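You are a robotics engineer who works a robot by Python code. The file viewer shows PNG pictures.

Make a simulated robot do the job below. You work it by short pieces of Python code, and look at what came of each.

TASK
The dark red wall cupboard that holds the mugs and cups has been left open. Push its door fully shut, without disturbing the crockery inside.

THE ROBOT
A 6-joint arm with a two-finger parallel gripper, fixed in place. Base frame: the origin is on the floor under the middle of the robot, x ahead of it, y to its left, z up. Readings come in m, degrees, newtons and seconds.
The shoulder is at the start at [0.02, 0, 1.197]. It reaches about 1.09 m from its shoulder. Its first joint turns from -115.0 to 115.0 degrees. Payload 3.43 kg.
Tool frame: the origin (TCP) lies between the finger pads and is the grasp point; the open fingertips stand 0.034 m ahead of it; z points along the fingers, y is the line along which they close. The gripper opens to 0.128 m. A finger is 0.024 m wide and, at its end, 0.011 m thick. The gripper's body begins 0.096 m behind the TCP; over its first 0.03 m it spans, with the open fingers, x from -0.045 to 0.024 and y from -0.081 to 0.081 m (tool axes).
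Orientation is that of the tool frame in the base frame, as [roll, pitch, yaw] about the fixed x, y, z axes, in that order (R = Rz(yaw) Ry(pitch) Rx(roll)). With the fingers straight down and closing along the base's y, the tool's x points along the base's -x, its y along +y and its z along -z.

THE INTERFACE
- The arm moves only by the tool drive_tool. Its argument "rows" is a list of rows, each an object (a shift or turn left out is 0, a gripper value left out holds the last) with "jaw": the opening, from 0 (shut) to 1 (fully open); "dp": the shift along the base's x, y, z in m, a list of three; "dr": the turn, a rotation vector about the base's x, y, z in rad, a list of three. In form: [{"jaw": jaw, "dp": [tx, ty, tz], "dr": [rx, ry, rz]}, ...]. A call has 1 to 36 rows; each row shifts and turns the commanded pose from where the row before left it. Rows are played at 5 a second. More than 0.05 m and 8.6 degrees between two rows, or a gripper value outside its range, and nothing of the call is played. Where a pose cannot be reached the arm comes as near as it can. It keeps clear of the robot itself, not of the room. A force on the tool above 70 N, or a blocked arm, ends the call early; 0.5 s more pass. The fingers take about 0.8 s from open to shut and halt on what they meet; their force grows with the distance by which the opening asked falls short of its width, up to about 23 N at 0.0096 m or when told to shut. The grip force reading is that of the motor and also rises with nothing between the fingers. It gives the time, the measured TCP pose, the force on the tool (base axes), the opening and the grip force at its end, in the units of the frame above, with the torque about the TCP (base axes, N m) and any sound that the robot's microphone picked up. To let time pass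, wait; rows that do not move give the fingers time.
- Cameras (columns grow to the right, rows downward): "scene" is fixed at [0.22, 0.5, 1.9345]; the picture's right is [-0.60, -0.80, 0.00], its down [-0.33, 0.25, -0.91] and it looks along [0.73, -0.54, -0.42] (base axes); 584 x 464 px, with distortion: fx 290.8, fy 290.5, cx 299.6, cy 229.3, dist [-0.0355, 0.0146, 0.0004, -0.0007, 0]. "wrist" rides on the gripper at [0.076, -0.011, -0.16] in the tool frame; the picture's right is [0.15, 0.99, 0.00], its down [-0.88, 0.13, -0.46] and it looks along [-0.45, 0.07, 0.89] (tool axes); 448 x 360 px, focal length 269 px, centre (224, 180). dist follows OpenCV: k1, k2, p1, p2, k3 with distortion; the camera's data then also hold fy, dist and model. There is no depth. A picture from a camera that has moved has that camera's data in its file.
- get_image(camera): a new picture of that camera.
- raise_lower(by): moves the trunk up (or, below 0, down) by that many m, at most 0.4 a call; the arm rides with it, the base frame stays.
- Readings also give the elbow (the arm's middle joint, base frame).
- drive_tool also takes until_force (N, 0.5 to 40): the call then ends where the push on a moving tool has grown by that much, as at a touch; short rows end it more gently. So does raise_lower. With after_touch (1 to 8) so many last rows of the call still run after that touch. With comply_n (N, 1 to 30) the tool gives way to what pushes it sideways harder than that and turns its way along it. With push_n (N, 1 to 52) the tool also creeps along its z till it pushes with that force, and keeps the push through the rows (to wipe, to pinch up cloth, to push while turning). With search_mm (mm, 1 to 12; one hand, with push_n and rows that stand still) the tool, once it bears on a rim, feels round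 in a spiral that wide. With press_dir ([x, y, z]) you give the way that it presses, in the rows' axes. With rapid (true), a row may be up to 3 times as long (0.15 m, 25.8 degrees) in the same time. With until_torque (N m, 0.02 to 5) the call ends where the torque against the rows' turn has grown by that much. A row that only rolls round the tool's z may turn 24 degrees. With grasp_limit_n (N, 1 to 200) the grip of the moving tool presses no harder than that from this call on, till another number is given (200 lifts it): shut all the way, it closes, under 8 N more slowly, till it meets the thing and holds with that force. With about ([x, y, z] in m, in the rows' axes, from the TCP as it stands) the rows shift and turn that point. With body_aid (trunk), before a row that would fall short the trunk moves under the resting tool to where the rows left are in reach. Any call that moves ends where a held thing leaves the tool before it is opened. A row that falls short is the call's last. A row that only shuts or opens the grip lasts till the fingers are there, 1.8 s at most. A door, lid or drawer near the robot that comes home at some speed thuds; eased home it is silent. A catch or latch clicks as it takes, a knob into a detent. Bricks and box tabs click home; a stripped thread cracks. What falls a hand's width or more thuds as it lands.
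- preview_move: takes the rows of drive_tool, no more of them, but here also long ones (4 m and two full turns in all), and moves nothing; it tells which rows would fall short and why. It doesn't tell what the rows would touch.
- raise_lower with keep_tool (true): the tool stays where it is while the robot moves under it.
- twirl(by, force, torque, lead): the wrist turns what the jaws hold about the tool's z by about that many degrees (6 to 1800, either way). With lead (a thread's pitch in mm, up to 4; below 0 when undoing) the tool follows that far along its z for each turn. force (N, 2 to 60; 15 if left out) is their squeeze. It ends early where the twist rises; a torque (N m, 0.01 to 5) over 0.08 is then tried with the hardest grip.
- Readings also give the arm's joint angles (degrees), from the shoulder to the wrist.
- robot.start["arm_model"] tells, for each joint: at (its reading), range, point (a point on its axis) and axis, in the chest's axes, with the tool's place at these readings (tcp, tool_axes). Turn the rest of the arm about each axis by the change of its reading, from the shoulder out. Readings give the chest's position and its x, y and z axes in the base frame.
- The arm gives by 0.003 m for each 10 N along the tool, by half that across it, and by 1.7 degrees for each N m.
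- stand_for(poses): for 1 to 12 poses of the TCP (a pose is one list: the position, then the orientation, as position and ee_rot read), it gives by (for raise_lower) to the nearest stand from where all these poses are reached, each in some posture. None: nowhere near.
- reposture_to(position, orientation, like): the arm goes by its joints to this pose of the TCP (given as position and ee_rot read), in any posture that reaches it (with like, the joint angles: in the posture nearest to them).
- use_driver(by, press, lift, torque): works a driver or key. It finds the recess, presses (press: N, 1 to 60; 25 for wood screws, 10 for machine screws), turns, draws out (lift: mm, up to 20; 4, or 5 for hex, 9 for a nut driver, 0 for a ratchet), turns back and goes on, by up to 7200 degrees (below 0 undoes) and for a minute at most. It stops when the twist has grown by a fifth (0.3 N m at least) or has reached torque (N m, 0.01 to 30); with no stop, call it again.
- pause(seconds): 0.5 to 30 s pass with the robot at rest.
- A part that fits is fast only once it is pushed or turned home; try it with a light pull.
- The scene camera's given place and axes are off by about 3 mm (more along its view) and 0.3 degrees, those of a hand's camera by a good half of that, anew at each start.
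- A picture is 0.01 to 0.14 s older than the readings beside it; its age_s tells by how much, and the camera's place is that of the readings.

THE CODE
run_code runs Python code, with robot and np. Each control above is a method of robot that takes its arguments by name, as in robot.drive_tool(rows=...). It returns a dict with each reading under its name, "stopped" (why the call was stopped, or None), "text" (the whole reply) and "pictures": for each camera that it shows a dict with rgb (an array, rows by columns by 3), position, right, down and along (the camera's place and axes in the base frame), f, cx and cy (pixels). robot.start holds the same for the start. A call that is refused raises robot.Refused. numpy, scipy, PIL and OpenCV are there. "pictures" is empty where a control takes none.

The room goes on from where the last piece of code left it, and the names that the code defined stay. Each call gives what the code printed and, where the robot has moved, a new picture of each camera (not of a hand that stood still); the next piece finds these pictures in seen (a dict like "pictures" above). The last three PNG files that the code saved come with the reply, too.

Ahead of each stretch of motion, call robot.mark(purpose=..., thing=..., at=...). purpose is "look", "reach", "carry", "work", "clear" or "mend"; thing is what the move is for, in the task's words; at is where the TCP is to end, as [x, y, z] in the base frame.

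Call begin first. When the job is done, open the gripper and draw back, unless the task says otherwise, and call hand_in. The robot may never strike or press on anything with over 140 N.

Request:
begin()

```text
The code runs in /workdir/runs/start0.
time: 0.0
position: [0.3931, -0.0215, 1.5834]
ee_rot: [-179.9, 0.0, -179.9]
force: [0.8, -0.1, -0.5]
moment: [0.01, -0.01, 0.02]
finger_gap: 0.1279
grasp_force: 0.1
joint angles: [3.2, -4.2, 0.0, 69.0, 0.0, 115.1, -3.2]
elbow: [0.0316, -0.001, 1.6209]
trunk travel left (down, up): [-0.712, 0.078]
chest position: [0.0186, 0.0006, 1.1985]
chest axes: [[1.0, 0.0, 0.0], [0.0, 1.0, 0.0], [0.0, 0.0, 1.0]]
at 0 s; pictures: scene, wrist
```

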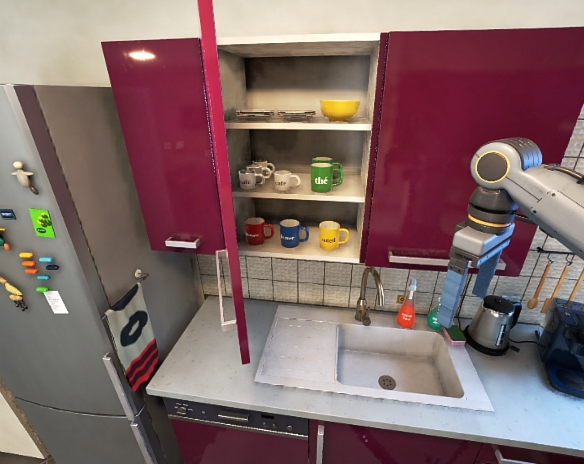

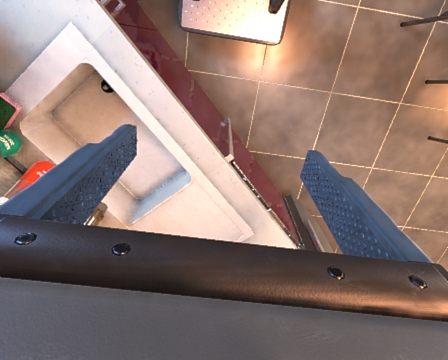

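```python
import numpy as np, cv2
from PIL import Image
s=robot.start
print(s.keys())
print(s['arm_model'])
for k,p in s['pictures'].items():
    print(k,{a:b for a,b in p.items() if a!='rgb'})
sc=s['pictures']['scene']; wr=s['pictures']['wrist']
Image.fromarray(sc['rgb']).resize((584*3,464*3),Image.LANCZOS).save('sc.png')
Image.fromarray(wr['rgb']).resize((448*3,360*3),Image.LANCZOS).save('wr.png')
```

```text
dict_keys(['stopped', 'text', 'time', 'position', 'ee_rot', 'force', 'moment', 'finger_gap', 'grasp_force', 'joint angles', 'elbow', 'trunk travel left (down, up)', 'chest position', 'chest axes', 'pictures', 'arm_model'])
{'at': [3.17, -4.17, 0.0, 69.04, 0.01, 115.13, -3.17], 'range': [[-112.0, 112.0], [-18.0, 155.0], [0.0, 0.0], [2.0, 147.0], [-164.0, 164.0], [-115.0, 115.0], [-172.0, 172.0]], 'point': [[0.0, 0.0, -0.0999], [0.0, 0.0, 0.0001], [-0.0091, 0.0005, 0.1258], [0.0104, -0.0006, 0.422], [0.1145, -0.0064, 0.5162], [0.3726, -0.0206, 0.6375], [0.3726, -0.0206, 0.5675]], 'axis': [[0.0, 0.0, -1.0], [0.0553, 0.9985, 0.0], [0.0, 0.0, 0.0], [0.0553, 0.9985, 0.0], [0.9039, -0.05, 0.4247], [0.0552, 0.9985, 0.0001], [0.0, 0.0001, -1.0]], 'slides': [False, False, False, False, False, False, False], 'tcp': [0.3726, -0.0206, 0.3865], 'tool_axes': [[-1.0, -0.0001, 0.0], [-0.0001, 1.0, 0.0001], [0.0, 0.0001, -1.0]]}
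scene {'position': array([0.22  , 0.5   , 1.9345]), 'right': array([-0.5974, -0.802 ,  0.    ]), 'down': array([-0.3335,  0.2484, -0.9095]), 'along': array([ 0.7294, -0.5433, -0.4158]), 'f': 290.8, 'cx': 299.6, 'cy': 229.3, 'fy': 290.5, 'dist': array([-0.0355,  0.0146,  0.0004, -0.0007,  0.    ]), 'model': 'radial', 'age_s': 0.12}
wrist {'position': array([ 0.3174, -0.0323,  1.7444]), 'right': array([-0.1472,  0.9891, -0.001 ]), 'down': array([0.8808, 0.1316, 0.4549]), 'along': array([ 0.4501,  0.066 , -0.8905]), 'f': 269.4, 'cx': 224.0, 'cy': 180.0, 'age_s': 0.119}
at 0 s; pictures: sc.png, wr.png
```

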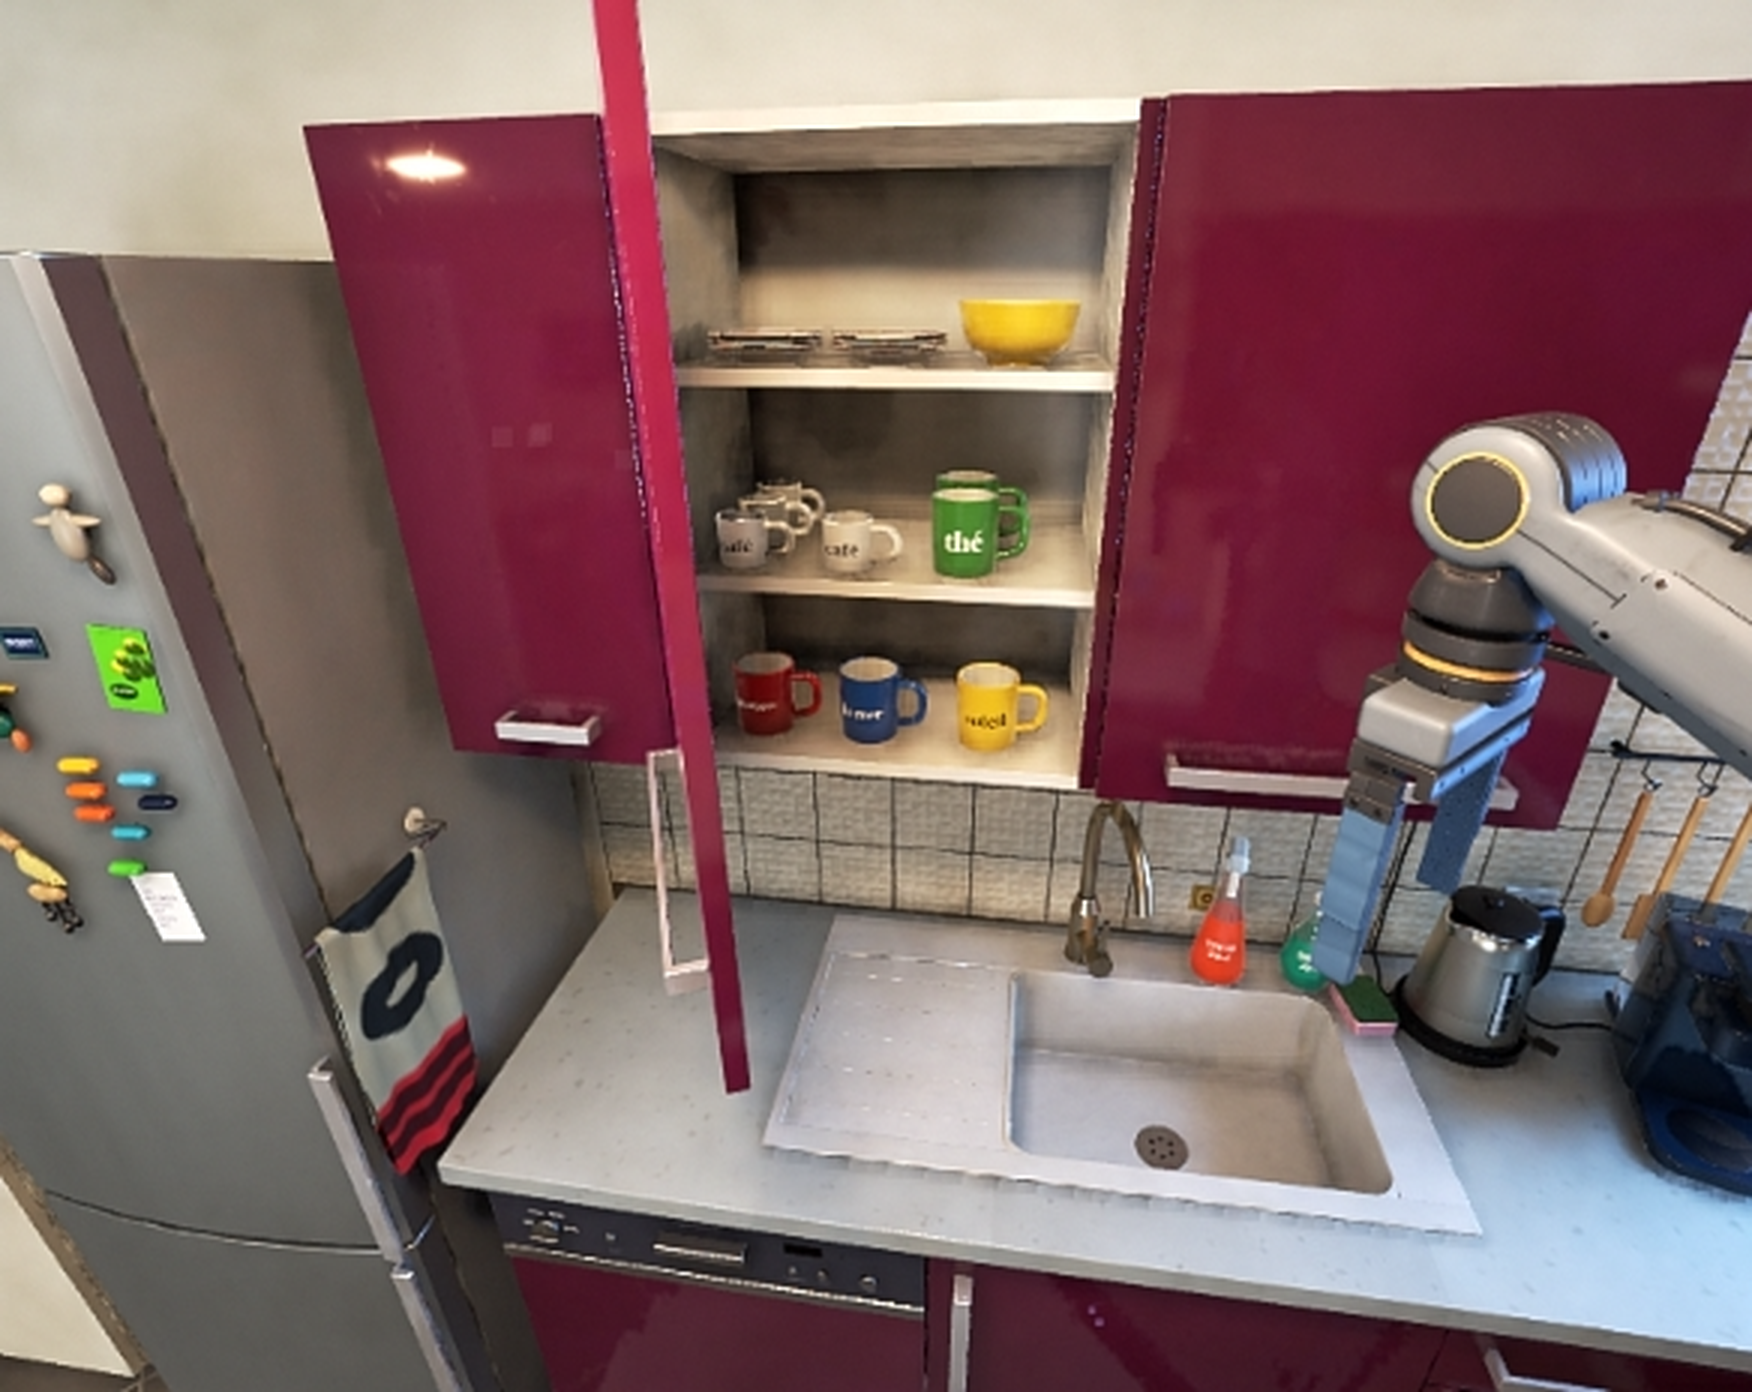

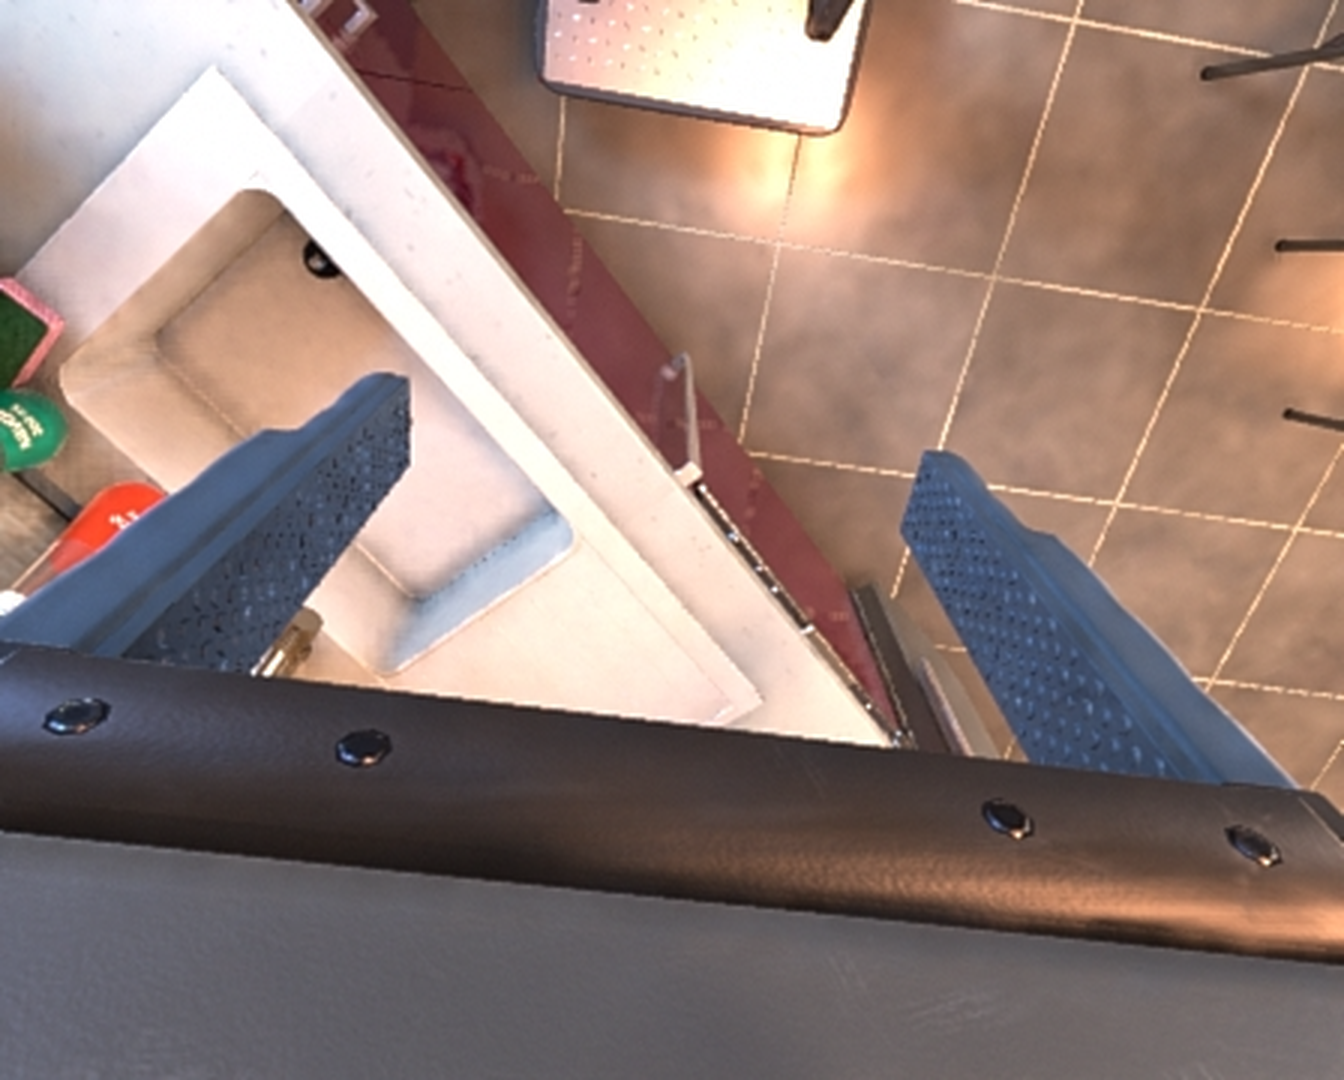

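```python
def ray(p,u,v):
    if 'dist' in p:
        K=np.array([[p['f'],0,p['cx']],[0,p['fy'],p['cy']],[0,0,1]])
        x,y=cv2.undistortPoints(np.array([[[u,v]]],float),K,np.array(p['dist']))[0,0]
    else:
        x=(u-p['cx'])/p['f'];y=(v-p['cy'])/p['f']
    d=x*np.array(p['right'])+y*np.array(p['down'])+np.array(p['along'])
    return np.array(p['position']),d/np.linalg.norm(d)
def proj(p,P):
    d=np.array(P)-p['position']; q=np.array([d@p['right'],d@p['down'],d@p['along']])
    if 'dist' in p:
        K=np.array([[p['f'],0,p['cx']],[0,p['fy'],p['cy']],[0,0,1]])
        return cv2.projectPoints(q[None],np.zeros(3),np.zeros(3),K,np.array(p['dist']))[0][0,0]
    return np.array([p['cx']+p['f']*q[0]/q[2],p['cy']+p['f']*q[1]/q[2]])
def tri(*rs):
    A=np.zeros((3,3));b=np.zeros(3)
    for o,d in rs:
        M=np.eye(3)-np.outer(d,d);A+=M;b+=M@o
    P=np.linalg.solve(A,b)
    return P,[np.linalg.norm(np.cross(P-o,d)) for o,d in rs]
def atz(r,z):
    o,d=r; return o+d*(z-o[2])/d[2]
def c3(u,v): return ((u+.5)/3-.5,(v+.5)/3-.5)
np.set_printoptions(precision=4,suppress=True)
for n,a,b in [('sinkFR',(1480,1233),(217,66)),('sinkFL',(763,1143),(763,700)),('drain',(1161,1146),(325,255)),('spongecorner',(1397,1022),(12,279))]:
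    print(n,tri(ray(sc,*c3(*a)),ray(wr,*c3(*b))))
def crop(p,x0,y0,x1,y1,k,name):
    im=Image.fromarray(p['rgb'][y0:y1,x0:x1]).resize(((x1-x0)*k,(y1-y0)*k),Image.BICUBIC)
    a=np.array(im)
    for x in range((x0+9)//10*10,x1,10):
        X=int((x-x0+.5)*k); cv2.line(a,(X,0),(X,8),(0,255,0),1); cv2.putText(a,str(x),(X-12,20),0,0.4,(0,255,0),1)
    for y in range((y0+9)//10*10,y1,10):
        Y=int((y-y0+.5)*k); cv2.line(a,(0,Y),(8,Y),(0,255,0),1); cv2.putText(a,str(y),(10,Y+4),0,0.4,(0,255,0),1)
    Image.fromarray(a).save(name)
crop(sc,140,220,280,380,8,'a.png')
crop(sc,180,0,400,70,6,'b.png')
crop(sc,330,220,540,300,7,'c.png')
```

```text
sinkFR (array([ 0.3293, -0.4254,  0.9448]), [np.float64(0.0012521369694991212), np.float64(0.0012521369694992862)])
sinkFL (array([0.9497, 0.1764, 0.9193]), [np.float64(0.0056552772909526875), np.float64(0.005655277290952833)])
drain (array([ 0.557 , -0.2939,  0.9239]), [np.float64(0.09903698557723653), np.float64(0.09903698557723689)])
spongecorner (array([ 0.5175, -0.5754,  1.0274]), [np.float64(0.0029849913800136622), np.float64(0.002984991380013891)])
at 0 s; pictures: a.png, b.png, c.png
```

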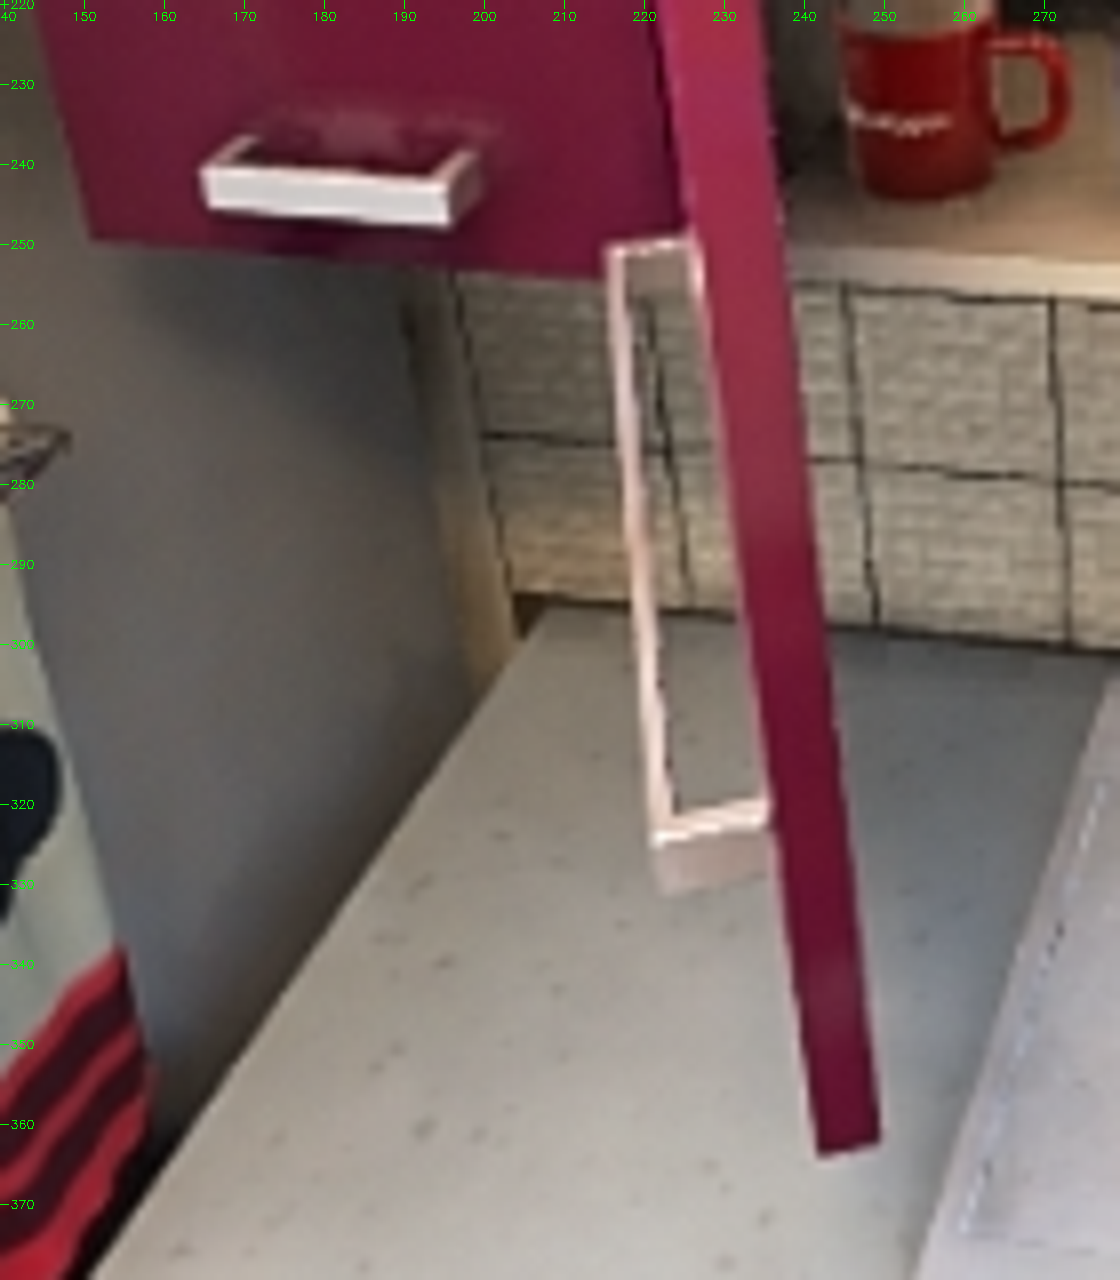

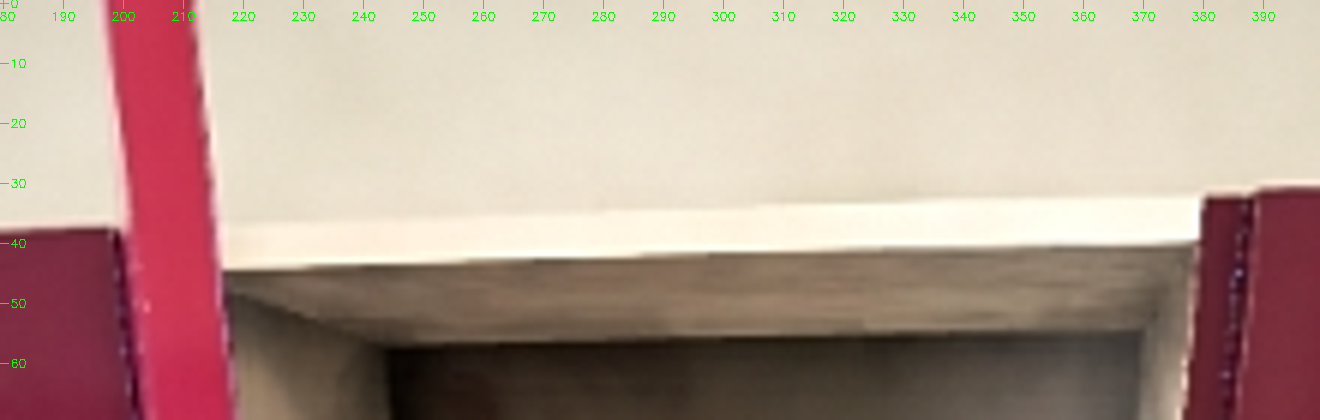

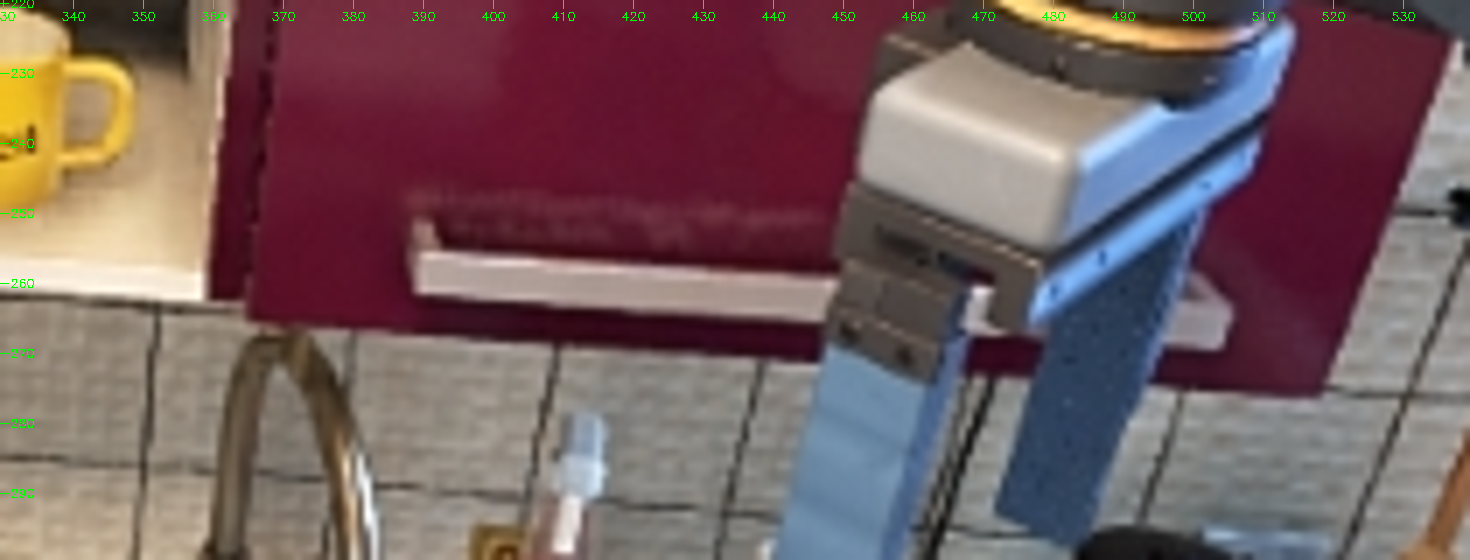

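```python
zc=0.93
pts={'sinkFR':(1480,1233),'sinkFL':(763,1143),'sinkBL':(836,917),'ctrFL':(440,1163),'ctrFR':(1750,1345),'ctrBL':(625,886),'wall2':(820,902),'wall3':(1050,925),'wall4':(1600,968)}
W={k:atz(ray(sc,*c3(*v)),zc) for k,v in pts.items()}
for k in W: print(k,W[k])
def hdir(p,a,b):
    n=np.cross(ray(p,*a)[1],ray(p,*b)[1]); d=np.cross(n,[0,0,1]); d/=np.linalg.norm(d); return d,np.degrees(np.arctan2(d[1],d[0]))
print(hdir(sc,c3(1480,1233),c3(763,1143)),hdir(sc,(150.7,249.2),(518.3,276.2)),hdir(sc,c3(304,127),c3(1750,80)),hdir(wr,c3(217,66),c3(763,700)),hdir(wr,c3(290,0),c3(890,740)))
for z in (1.38,1.40,1.42,1.45,1.48):
    print(z)
    for k,v in {'Lleft':(150.7,249.2),'Lright':(215,254.2),'carcR':(364.5,262.7),'carcL':(238,254.6),'Rleft':(364.8,265),'Rright':(518.3,276.2),'doorO':(241.7,364.2),'doorI':(249.5,362.2)}.items():
        print('  ',k,atz(ray(sc,*v),z))
```

```text
sinkFR [ 0.3322 -0.4388  0.93  ]
sinkFL [0.9489 0.1785 0.93  ]
sinkBL [ 1.2726 -0.1438  0.93  ]
ctrFL [1.1664 0.5246 0.93  ]
ctrFR [ 0.1103 -0.538   0.93  ]
ctrBL [1.58   0.1236 0.93  ]
wall2 [ 1.3249 -0.1433  0.93  ]
wall3 [ 1.0313 -0.4308  0.93  ]
wall4 [ 0.4048 -1.0777  0.93  ]
(array([-0.7067, -0.7075,  0.    ]), np.float64(-134.9703018085977)) (array([ 0.706 ,  0.7082, -0.    ]), np.float64(45.091787587257244)) (array([-0.72 , -0.694,  0.   ]), np.float64(-136.05330468459474)) (array([-0.7071, -0.7071,  0.    ]), np.float64(-135.0034307669494)) (array([-0.7013, -0.7128,  0.    ]), np.float64(-134.53390382525166))
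1.38
   Lleft [1.3957 0.3697 1.38  ]
   Lright [1.2023 0.1766 1.38  ]
   carcR [ 0.8136 -0.2393  1.38  ]
   carcL [1.1462 0.1063 1.38  ]
   Rleft [ 0.802 -0.228  1.38 ]
   Rright [ 0.4333 -0.5959  1.38  ]
   doorO [0.6769 0.3244 1.38  ]
   doorI [0.6712 0.3075 1.38  ]
1.4
   Lleft [1.3533 0.3744 1.4   ]
   Lright [1.1668 0.1883 1.4   ]
   carcR [ 0.7922 -0.2127  1.4   ]
   carcL [1.1128 0.1205 1.4   ]
   Rleft [ 0.781  -0.2018  1.4   ]
   Rright [ 0.4256 -0.5564  1.4   ]
   doorO [0.6604 0.3308 1.4   ]
   doorI [0.655  0.3144 1.4   ]
1.42
   Lleft [1.3109 0.3791 1.42  ]
   Lright [1.1314 0.1999 1.42  ]
   carcR [ 0.7708 -0.186   1.42  ]
   carcL [1.0794 0.1347 1.42  ]
   Rleft [ 0.76   -0.1755  1.42  ]
   Rright [ 0.4179 -0.5169  1.42  ]
   doorO [0.6439 0.3371 1.42  ]
   doorI [0.6387 0.3214 1.42  ]
1.45
   Lleft [1.2473 0.3861 1.45  ]
   Lright [1.0783 0.2174 1.45  ]
   carcR [ 0.7387 -0.146   1.45  ]
   carcL [1.0293 0.156  1.45  ]
   Rleft [ 0.7285 -0.1361  1.45  ]
   Rright [ 0.4063 -0.4576  1.45  ]
   doorO [0.6192 0.3466 1.45  ]
   doorI [0.6143 0.3318 1.45  ]
1.48
   Lleft [1.1837 0.3932 1.48  ]
   Lright [1.0251 0.2349 1.48  ]
   carcR [ 0.7065 -0.106   1.48  ]
   carcL [0.9792 0.1773 1.48  ]
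   Rleft [ 0.6971 -0.0967  1.48  ]
   Rright [ 0.3948 -0.3983  1.48  ]
   doorO [0.5945 0.3561 1.48  ]
   doorI [0.5899 0.3422 1.48  ]
at 0 s; pictures: none, as the robot has not moved
```

```python
from scipy.spatial.transform import Rotation as Rot, Slerp
from scipy.interpolate import CubicSpline
def Rtool(h):
    h=np.radians(h); z=np.array([np.cos(h),np.sin(h),0]); x=np.array([np.sin(h),-np.cos(h),0]); y=np.cross(z,x)
    return Rot.from_matrix(np.c_[x,y,z])
def pose(r): return np.array(r['position']),Rot.from_euler('xyz',r['ee_rot'],degrees=True)
def mkrows(P,Rs,jaw=None):
    rows=[]
    for i in range(1,len(P)):
        r={'dp':[float(v) for v in P[i]-P[i-1]],'dr':[float(v) for v in (Rs[i]*Rs[i-1].inv()).as_rotvec()]}
        if jaw is not None: r['jaw']=float(jaw[i] if hasattr(jaw,'__len__') else jaw)
        rows.append(r)
    print(len(rows),'rows; max step',max(np.linalg.norm(r['dp']) for r in rows),max(np.degrees(np.linalg.norm(r['dr'])) for r in rows))
    return rows
p0,R0=pose(s)
R1=Rtool(-45); print(R1.as_matrix(),R1.as_euler('xyz',degrees=True))
way=[p0,np.array([0.50,0.24,1.54]),np.array([0.58,0.39,1.53]),np.array([0.71,0.37,1.53]),np.array([0.67,0.18,1.53]),np.array([0.71,0.0,1.53]),np.array([0.81,-0.14,1.53])]
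N=18
t=np.linspace(0,1,N+1); e=0.5*t+0.5*(3*t**2-2*t**3)
P1=[p0+(way[1]-p0)*k for k in e]; sl=Slerp([0,1],Rot.concatenate([R0,R1])); Rs1=[sl(k) for k in np.clip(e,0,1)]
rows1=mkrows(P1,Rs1)
rows=rows1+mkrows(way[1:],[R1]*6)
print(robot.preview_move(rows=rows))
print(robot.stand_for(poses=[list(map(float,w))+list(map(float,R1.as_euler('xyz',degrees=True))) for w in way[1:]]))
```

```text
[[-0.7071  0.      0.7071]
 [-0.7071 -0.     -0.7071]
 [ 0.     -1.     -0.    ]] [ -90.    0. -135.]
18 rows; max step 0.019799644317908736 6.809465713115529
5 rows; max step 0.194164878389476 0.0
{'stopped': None, 'text': 'every row is in reach', 'every row is in reach': '', 'pictures': {}}
{'stopped': None, 'text': 'by: None', 'by': None, 'pictures': {}}
at 0 s; pictures: scene, wrist
```

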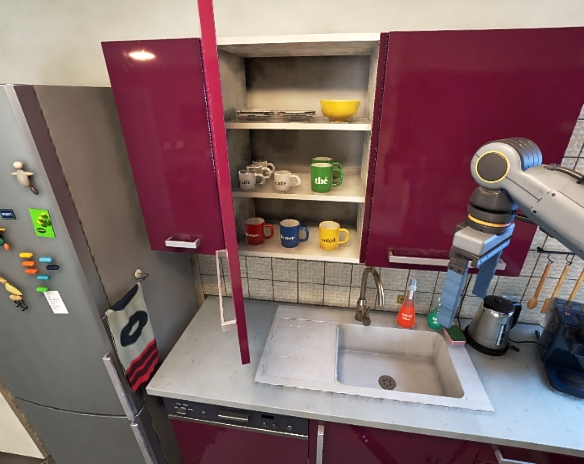

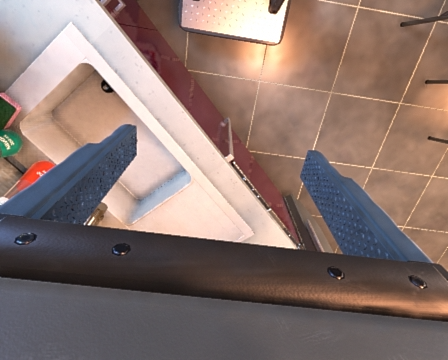

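```python
tgt=np.array([0.48,0.27,1.535])
N=16
t=np.linspace(0,1,N+1); e=0.5*t+0.5*(3*t**2-2*t**3)
P1=[p0+(tgt-p0)*k for k in e]; Rs1=[sl(k) for k in np.clip(e,0,1)]
rows1=mkrows(P1,Rs1,jaw=np.clip(1-t*1.5,0,1))
pv=robot.preview_move(rows=rows1); print(pv['text'])
if 'every row' in pv['text']:
    robot.mark(purpose='reach',thing='cupboard door',at=[float(v) for v in tgt])
    r=robot.drive_tool(rows=rows1); print(r['text'])
```

```text
16 rows; max step 0.023987610646067716 7.655612145395295
every row is in reach
time: 3.7
position: [0.4798, 0.2707, 1.5345]
ee_rot: [-89.9, 0.2, -135.3]
force: [0.1, 0.0, -0.2]
moment: [0.0, 0.01, 0.0]
finger_gap: 0.0
grasp_force: 17.9
joint angles: [-57.7, 10.1, 0.0, 94.9, -86.7, 102.5, 15.4]
elbow: [0.0809, 0.0995, 1.6019]
joints allow a turn about the tool's z of: [150.0, -180.0]
trunk travel left (down, up): [-0.712, 0.078]
chest position: [0.0186, 0.0007, 1.1985]
chest axes: [[1.0, 0.0, 0.0], [0.0, 1.0, -0.0001], [0.0, 0.0001, 1.0]]
at 4 s; pictures: scene, wrist
```

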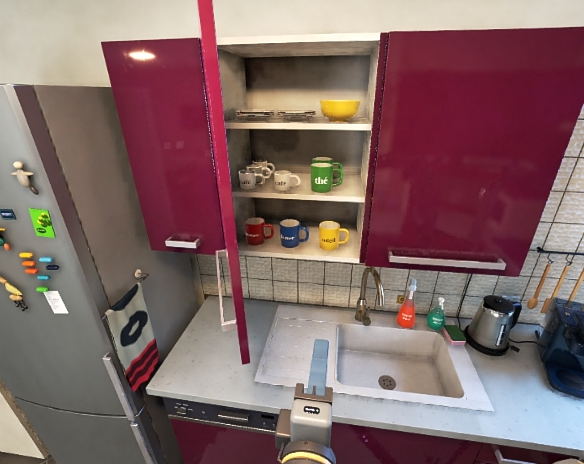

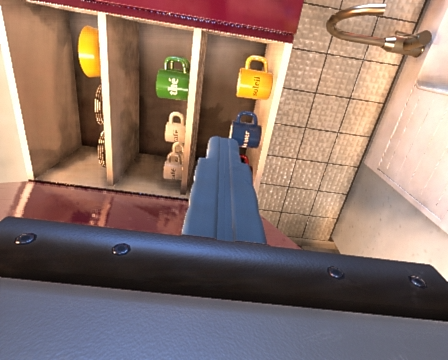

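```python
sc1=seen['scene']; w1=seen['wrist']
print({a:b for a,b in w1.items() if a!='rgb'})
crop(w1,150,0,330,130,8,'a.png')
crop(w1,0,120,330,270,5,'b.png')
crop(sc1,230,110,400,280,8,'c.png')
```

```text
{'position': array([0.3133, 0.3309, 1.5454]), 'right': array([-0.1013, -0.1043, -0.9893]), 'down': array([ 0.3043,  0.9436, -0.1305]), 'along': array([ 0.9472, -0.3142, -0.0639]), 'f': 269.4, 'cx': 224.0, 'cy': 180.0, 'age_s': 0.113}
at 4 s; pictures: a.png, b.png, c.png
```

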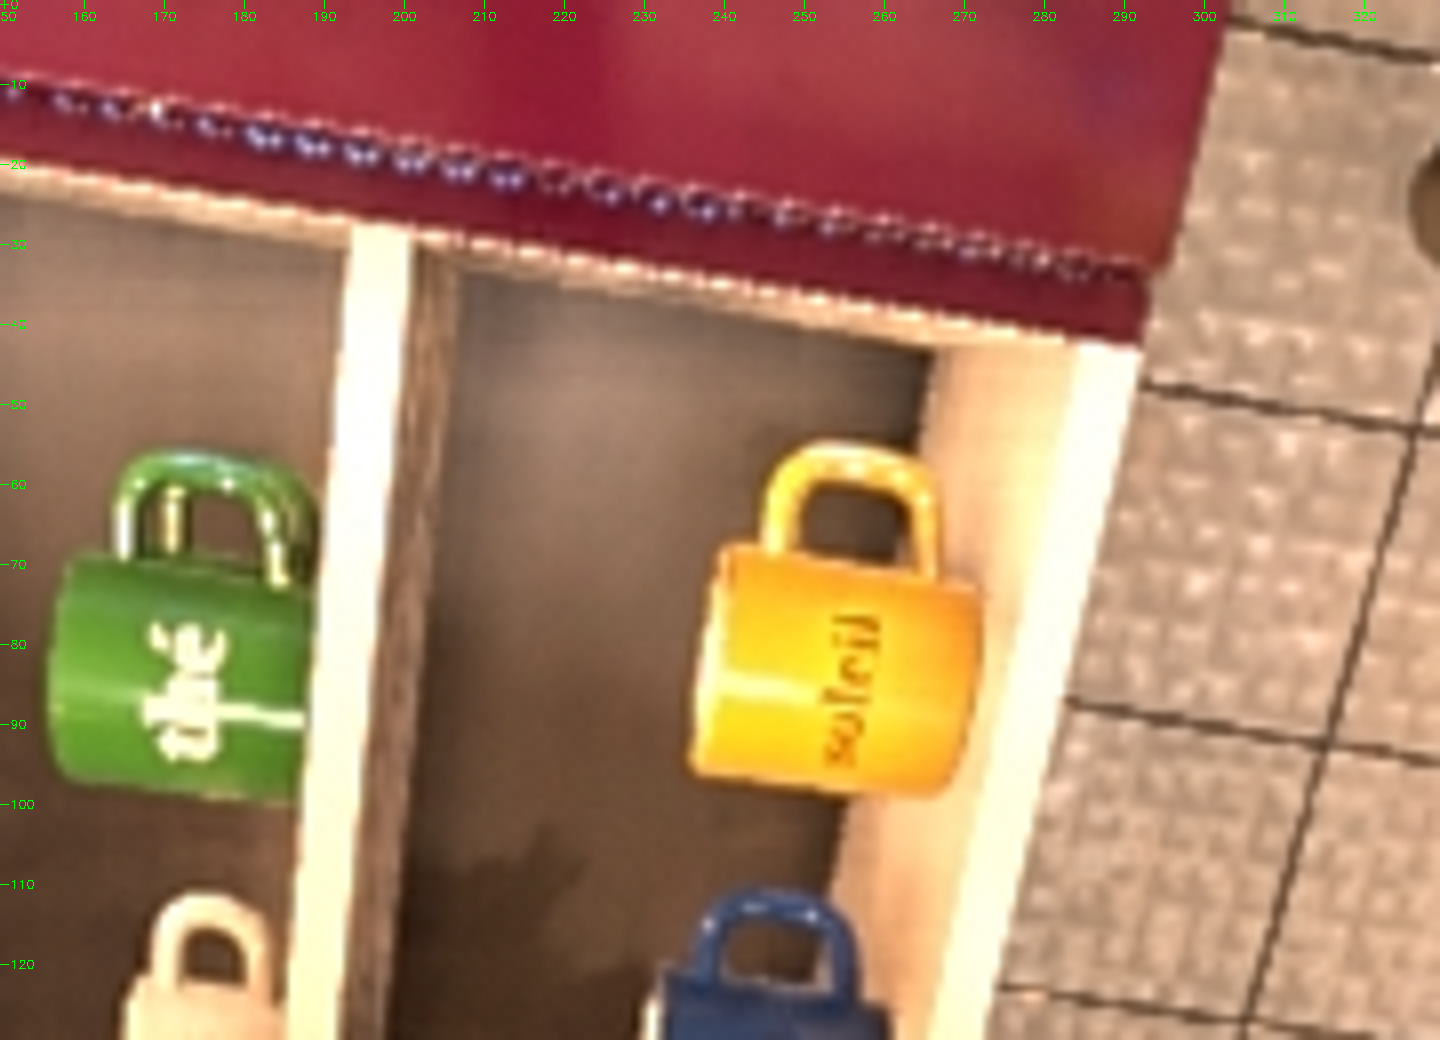

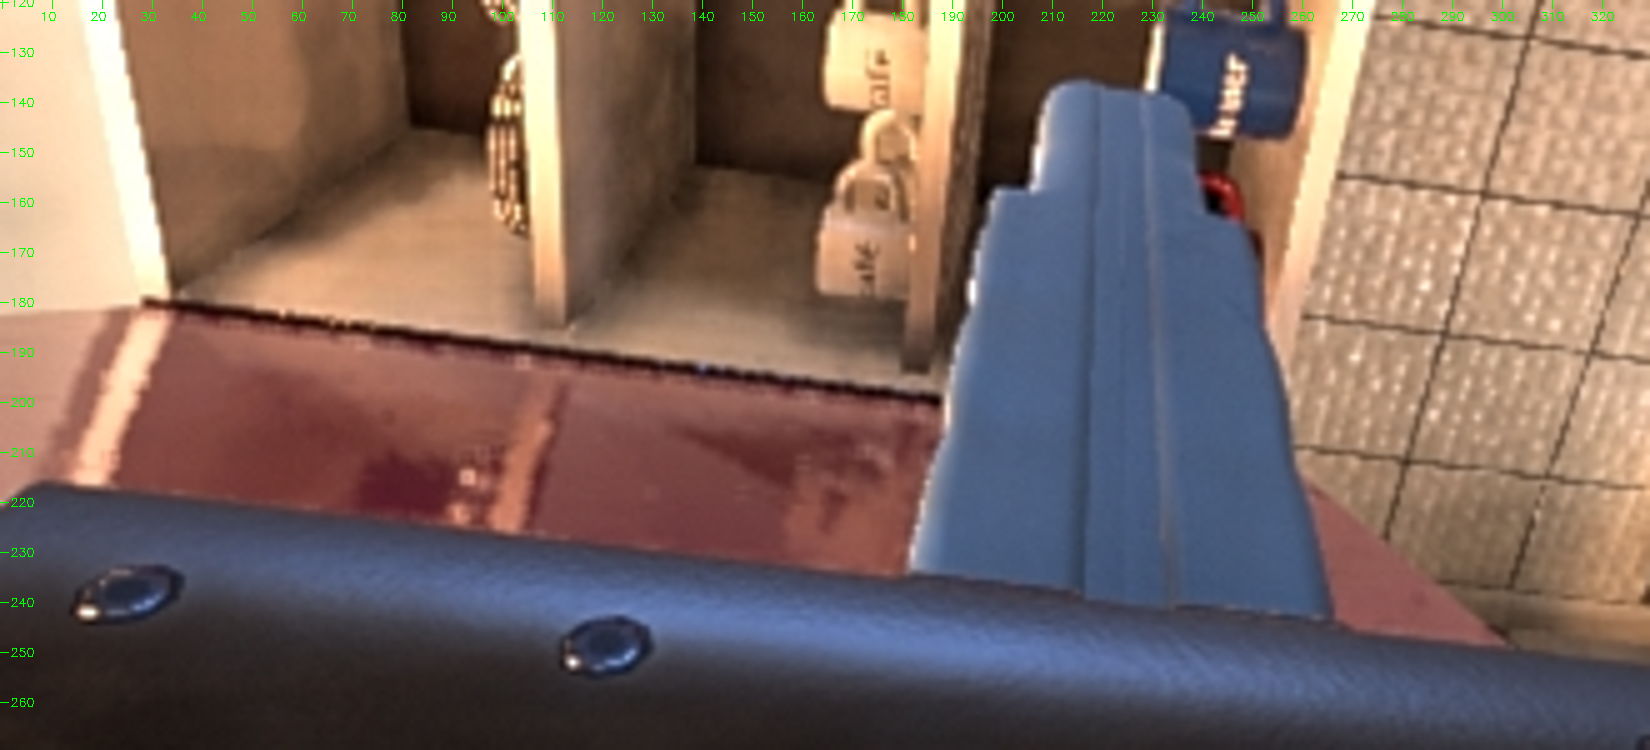

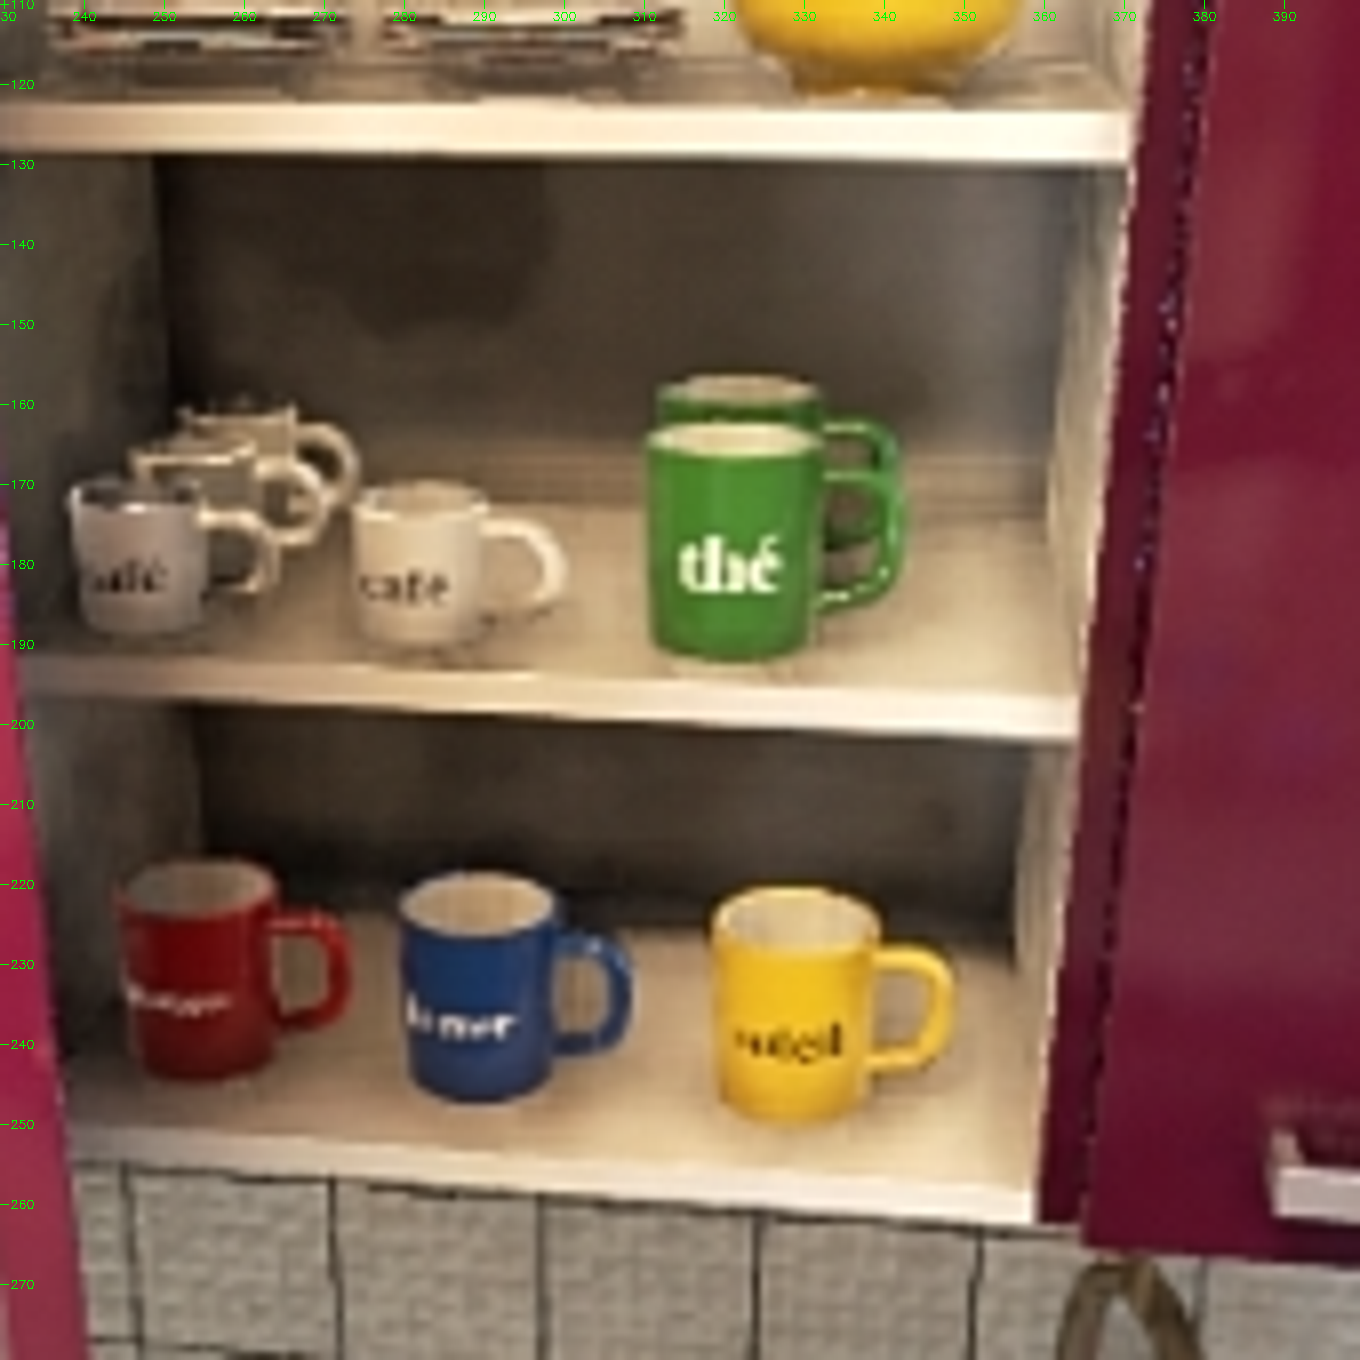

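```python
A=np.array([.70711,.70711,0]); Nn=np.array([.70711,-.70711,0])
def an(P): return np.array([P@A,P@Nn,P[2]])
for n,a,b in [('carc in bottom R',(358.8,262.2),(292,43)),('Rdoor BL',(364.6,265.1),(295.5,33)),('shelf1 R',(364,202),(201,28.3)),('soleil',(328,240),(255.5,85.5)),('the',(320.6,180.5),(173,86.5)),('top L back',(243.5,57),(82,145))]:
    P,er=tri(ray(sc1,*a),ray(w1,*b)); print(n,P,an(P),np.round(er,4))
for z in (1.39,1.40,1.41):
    print(z)
    for k,v in {'Lleft':(150.7,249.2),'Lright':(215,254.2),'Rleft':(364.6,265.1),'Rright':(518.3,276.2),'doorO':(241.7,364.2),'doorI':(249.5,362.2)}.items():
        P=atz(ray(sc,*v),z); print('  ',k,P,an(P))
    for v in [(261.5,216.5),(301,248)]: print('  wrist door bottom',atz(ray(w1,*v),z))
def atn(r,n):
    o,d=r; return o+d*(n-o@Nn)/(d@Nn)
for v in [(198.3,37.5),(388.5,31),(222.5,228),(389,251),(390,256)]: print(v,an(atn(ray(sc,*v),0.695)))
for v in [(28,179.5),(188,199.5)]: print(v,an(atn(ray(w1,*v),0.713)))
```

```text
carc in bottom R [ 0.8316 -0.2261  1.3782] [0.4282 0.7479 1.3782] [0.0017 0.0017]
Rdoor BL [ 0.803  -0.2267  1.3796] [0.4075 0.7281 1.3796] [0.0009 0.0009]
shelf1 R [ 0.8404 -0.2333  1.6089] [0.4293 0.7592 1.6089] [0.0014 0.0014]
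soleil [ 0.9386 -0.1667  1.4446] [0.5459 0.7816 1.4446] [0.0012 0.0012]
the [ 0.9597 -0.1384  1.6727] [0.5807 0.7764 1.6727] [0.0019 0.0019]
top L back [ 1.3954 -0.1006  2.0805] [0.9156 1.0579 2.0805] [0.0016 0.0016]
1.39
   Lleft [1.3745 0.372  1.39  ] [1.235  0.7089 1.39  ]
   Lright [1.1846 0.1824 1.39  ] [0.9666 0.7086 1.39  ]
   Rleft [ 0.7915 -0.2138  1.39  ] [0.4085 0.7109 1.39  ]
   Rright [ 0.4294 -0.5762  1.39  ] [-0.1038  0.711   1.39  ]
   doorO [0.6686 0.3276 1.39  ] [0.7044 0.2411 1.39  ]
   doorI [0.6631 0.3109 1.39  ] [0.6888 0.249  1.39  ]
  wrist door bottom [1.0038 0.1886 1.39  ]
  wrist door bottom [0.7207 0.2876 1.39  ]
1.4
   Lleft [1.3533 0.3744 1.4   ] [1.2217 0.6922 1.4   ]
   Lright [1.1668 0.1883 1.4   ] [0.9582 0.692  1.4   ]
   Rleft [ 0.781  -0.2007  1.4   ] [0.4103 0.6942 1.4   ]
   Rright [ 0.4256 -0.5564  1.4   ] [-0.0925  0.6943  1.4   ]
   doorO [0.6604 0.3308 1.4   ] [0.7009 0.2331 1.4   ]
   doorI [0.655  0.3144 1.4   ] [0.6855 0.2408 1.4   ]
  wrist door bottom [0.9593 0.1977 1.4   ]
  wrist door bottom [0.6944 0.2904 1.4   ]
1.41
   Lleft [1.3321 0.3767 1.41  ] [1.2084 0.6756 1.41  ]
   Lright [1.1491 0.1941 1.41  ] [0.9498 0.6753 1.41  ]
   Rleft [ 0.7705 -0.1876  1.41  ] [0.4122 0.6775 1.41  ]
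   Rright [ 0.4217 -0.5366  1.41  ] [-0.0813  0.6776  1.41  ]
   doorO [0.6521 0.3339 1.41  ] [0.6973 0.225  1.41  ]
   doorI [0.6468 0.3179 1.41  ] [0.6822 0.2326 1.41  ]
  wrist door bottom [0.9149 0.2069 1.41  ]
  wrist door bottom [0.6682 0.2931 1.41  ]
(198.3, 37.5) [0.9233 0.695  2.0889]
(388.5, 31) [0.4114 0.695  2.0911]
(222.5, 228) [0.9174 0.695  1.5087]
(389, 251) [0.3348 0.695  1.4615]
(390, 256) [0.3291 0.695  1.4426]
(28, 179.5) [0.9046 0.713  2.0794]
(188, 199.5) [0.9039 0.713  1.5951]
at 4 s; pictures: none, as the robot has not moved
```

```python
def base(a,n,z): return a*A+n*Nn+np.array([0,0,z])
pc,Rc=pose(r); c=an(pc)
B=np.array([c,[0.72,0.148,1.52],[0.78,0.145,1.51],[0.768,0.266,1.51]])
N=15; t=np.linspace(0,1,N+1); e=0.5*t+0.5*(3*t**2-2*t**3)
Q=np.array([(1-k)**3*B[0]+3*k*(1-k)**2*B[1]+3*k*k*(1-k)*B[2]+k**3*B[3] for k in e])
H=np.array([0.937,0.728]); E=np.array([0.708,0.249])
def dseg(p):
    k=np.clip((p-E)@(H-E)/((H-E)@(H-E)),0,1); return np.linalg.norm(p-E-k*(H-E))
print('clear',np.round([dseg(q[:2]+[-0.012,0.034]) for q in Q],3))
P2=[base(*q) for q in Q]
rows2=mkrows(P2,[R1]*len(P2))
pv=robot.preview_move(rows=rows2); print(pv['text'])
if 'every row' in pv['text']:
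    robot.mark(purpose='reach',thing='cupboard door',at=[float(v) for v in P2[-1]])
    r=robot.drive_tool(rows=rows2); print(r['text']); print(an(np.array(r['position'])))
```

```text
clear [0.201 0.18  0.156 0.13  0.105 0.084 0.067 0.057 0.051 0.049 0.047 0.046
 0.042 0.036 0.028 0.021]
15 rows; max step 0.029759750112745308 0.0
every row is in reach
time: 7.2
position: [0.7316, 0.3555, 1.5097]
ee_rot: [-90.2, 0.0, -135.0]
force: [0.3, 0.2, -0.3]
moment: [0.01, -0.04, -0.02]
finger_gap: 0.0
grasp_force: 18.2
joint angles: [-44.9, 47.0, 0.0, 40.7, -89.8, 89.9, -2.2]
elbow: [0.2587, 0.2386, 1.4516]
joints allow a turn about the tool's z of: [170.0, -170.0]
trunk travel left (down, up): [-0.712, 0.078]
chest position: [0.0185, 0.0008, 1.1985]
chest axes: [[1.0, 0.0, 0.0], [0.0, 1.0, -0.0002], [0.0, 0.0002, 1.0]]
[0.7687 0.2659 1.5097]
at 7 s; pictures: scene, wrist
```

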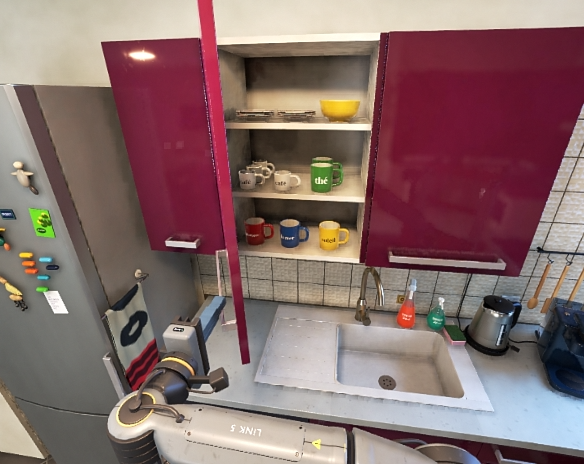

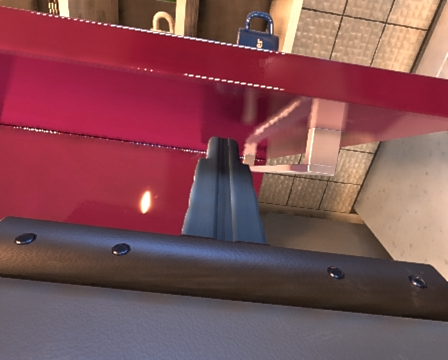

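```python
w2=seen['wrist']
def flat(r):
    o,d=r; o=o*[1,1,0]; d=d*[1,1,0]; return o,d/np.linalg.norm(d)
Pe=tri(flat(ray(w2,235,82.5)),flat(ray(sc,241.7,364.2)))[0]; print('edge',an(Pe))
rho=0.475; zt=1.51
def tcp_at(th):
    th=np.radians(th); return np.array([H[0]-rho*np.cos(th)+0.012,H[1]-rho*np.sin(th)-0.034,zt])
poly=np.array([Q[-1]]+[tcp_at(x) for x in np.linspace(63,4,120)])
L=np.r_[0,np.cumsum(np.linalg.norm(np.diff(poly,axis=0),axis=1))]
N=36
v=np.minimum(1,np.minimum((np.arange(N)+1.5)/8,(N-np.arange(N))/9)); sL=np.r_[0,np.cumsum(v)]/v.sum()*L[-1]
Q3=np.c_[[np.interp(sL,L,poly[:,i]) for i in range(3)]].T
P3=[base(*q) for q in Q3]
rows3=mkrows(P3,[R1]*len(P3))
pv=robot.preview_move(rows=rows3); print(pv['text'])
if 'every row' in pv['text'] and np.linalg.norm(an(Pe)[:2]-E)<0.015:
    robot.mark(purpose='work',thing='cupboard door',at=[float(v) for v in P3[-1]])
    r=robot.drive_tool(rows=rows3); print(r['text']); print(an(np.array(r['position'])))
```

```text
edge [0.7111 0.2561 0.    ]
36 rows; max step 0.01811038047866427 0.0
every row is in reach
time: 14.7
position: [0.8023, -0.1301, 1.5103]
ee_rot: [-90.1, 0.2, -135.0]
force: [-0.6, 0.2, -0.5]
moment: [-0.02, 0.01, 0.02]
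finger_gap: 0.0
grasp_force: 18.2
joint angles: [-4.4, 21.1, 0.0, 83.0, -101.6, 50.8, 18.3]
elbow: [0.2077, 0.0144, 1.574]
joints allow a turn about the tool's z of: [150.0, -190.0]
trunk travel left (down, up): [-0.712, 0.078]
chest position: [0.0186, 0.0006, 1.1985]
chest axes: [[1.0, 0.0, -0.0001], [0.0, 1.0, 0.0], [0.0001, 0.0, 1.0]]
heard: click
[0.4753 0.6593 1.5103]
at 15 s; pictures: scene, wrist
```

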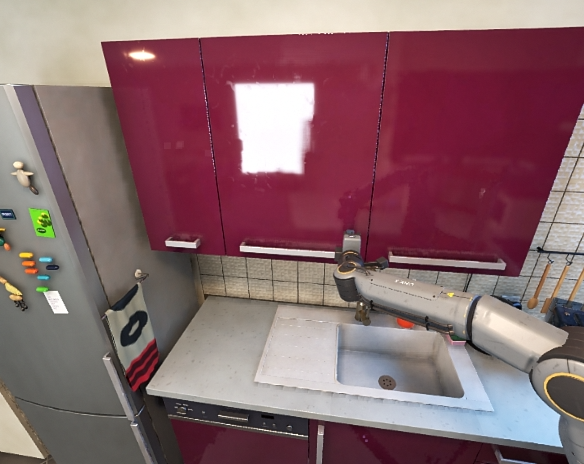

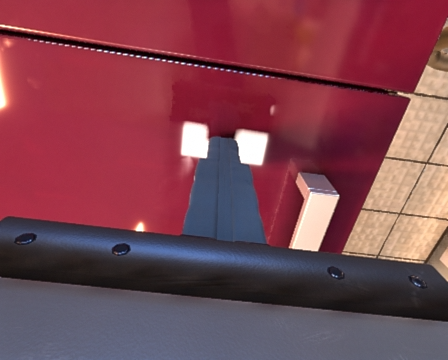

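```python
sc3=seen['scene']; w3=seen['wrist']
crop(w3,340,20,448,180,8,'a.png')
crop(sc3,340,15,430,70,12,'b.png')
for v in [(411,98),(343,252),(414,93),(447,24)]: print(v,an(atz(ray(w3,*v),1.38)))
```

```text
(411, 98) [0.4154 0.7019 1.38  ]
(343, 252) [0.562  0.6999 1.38  ]
(414, 93) [0.4118 0.7011 1.38  ]
(447, 24) [0.3681 0.6995 1.38  ]
at 15 s; pictures: a.png, b.png
```

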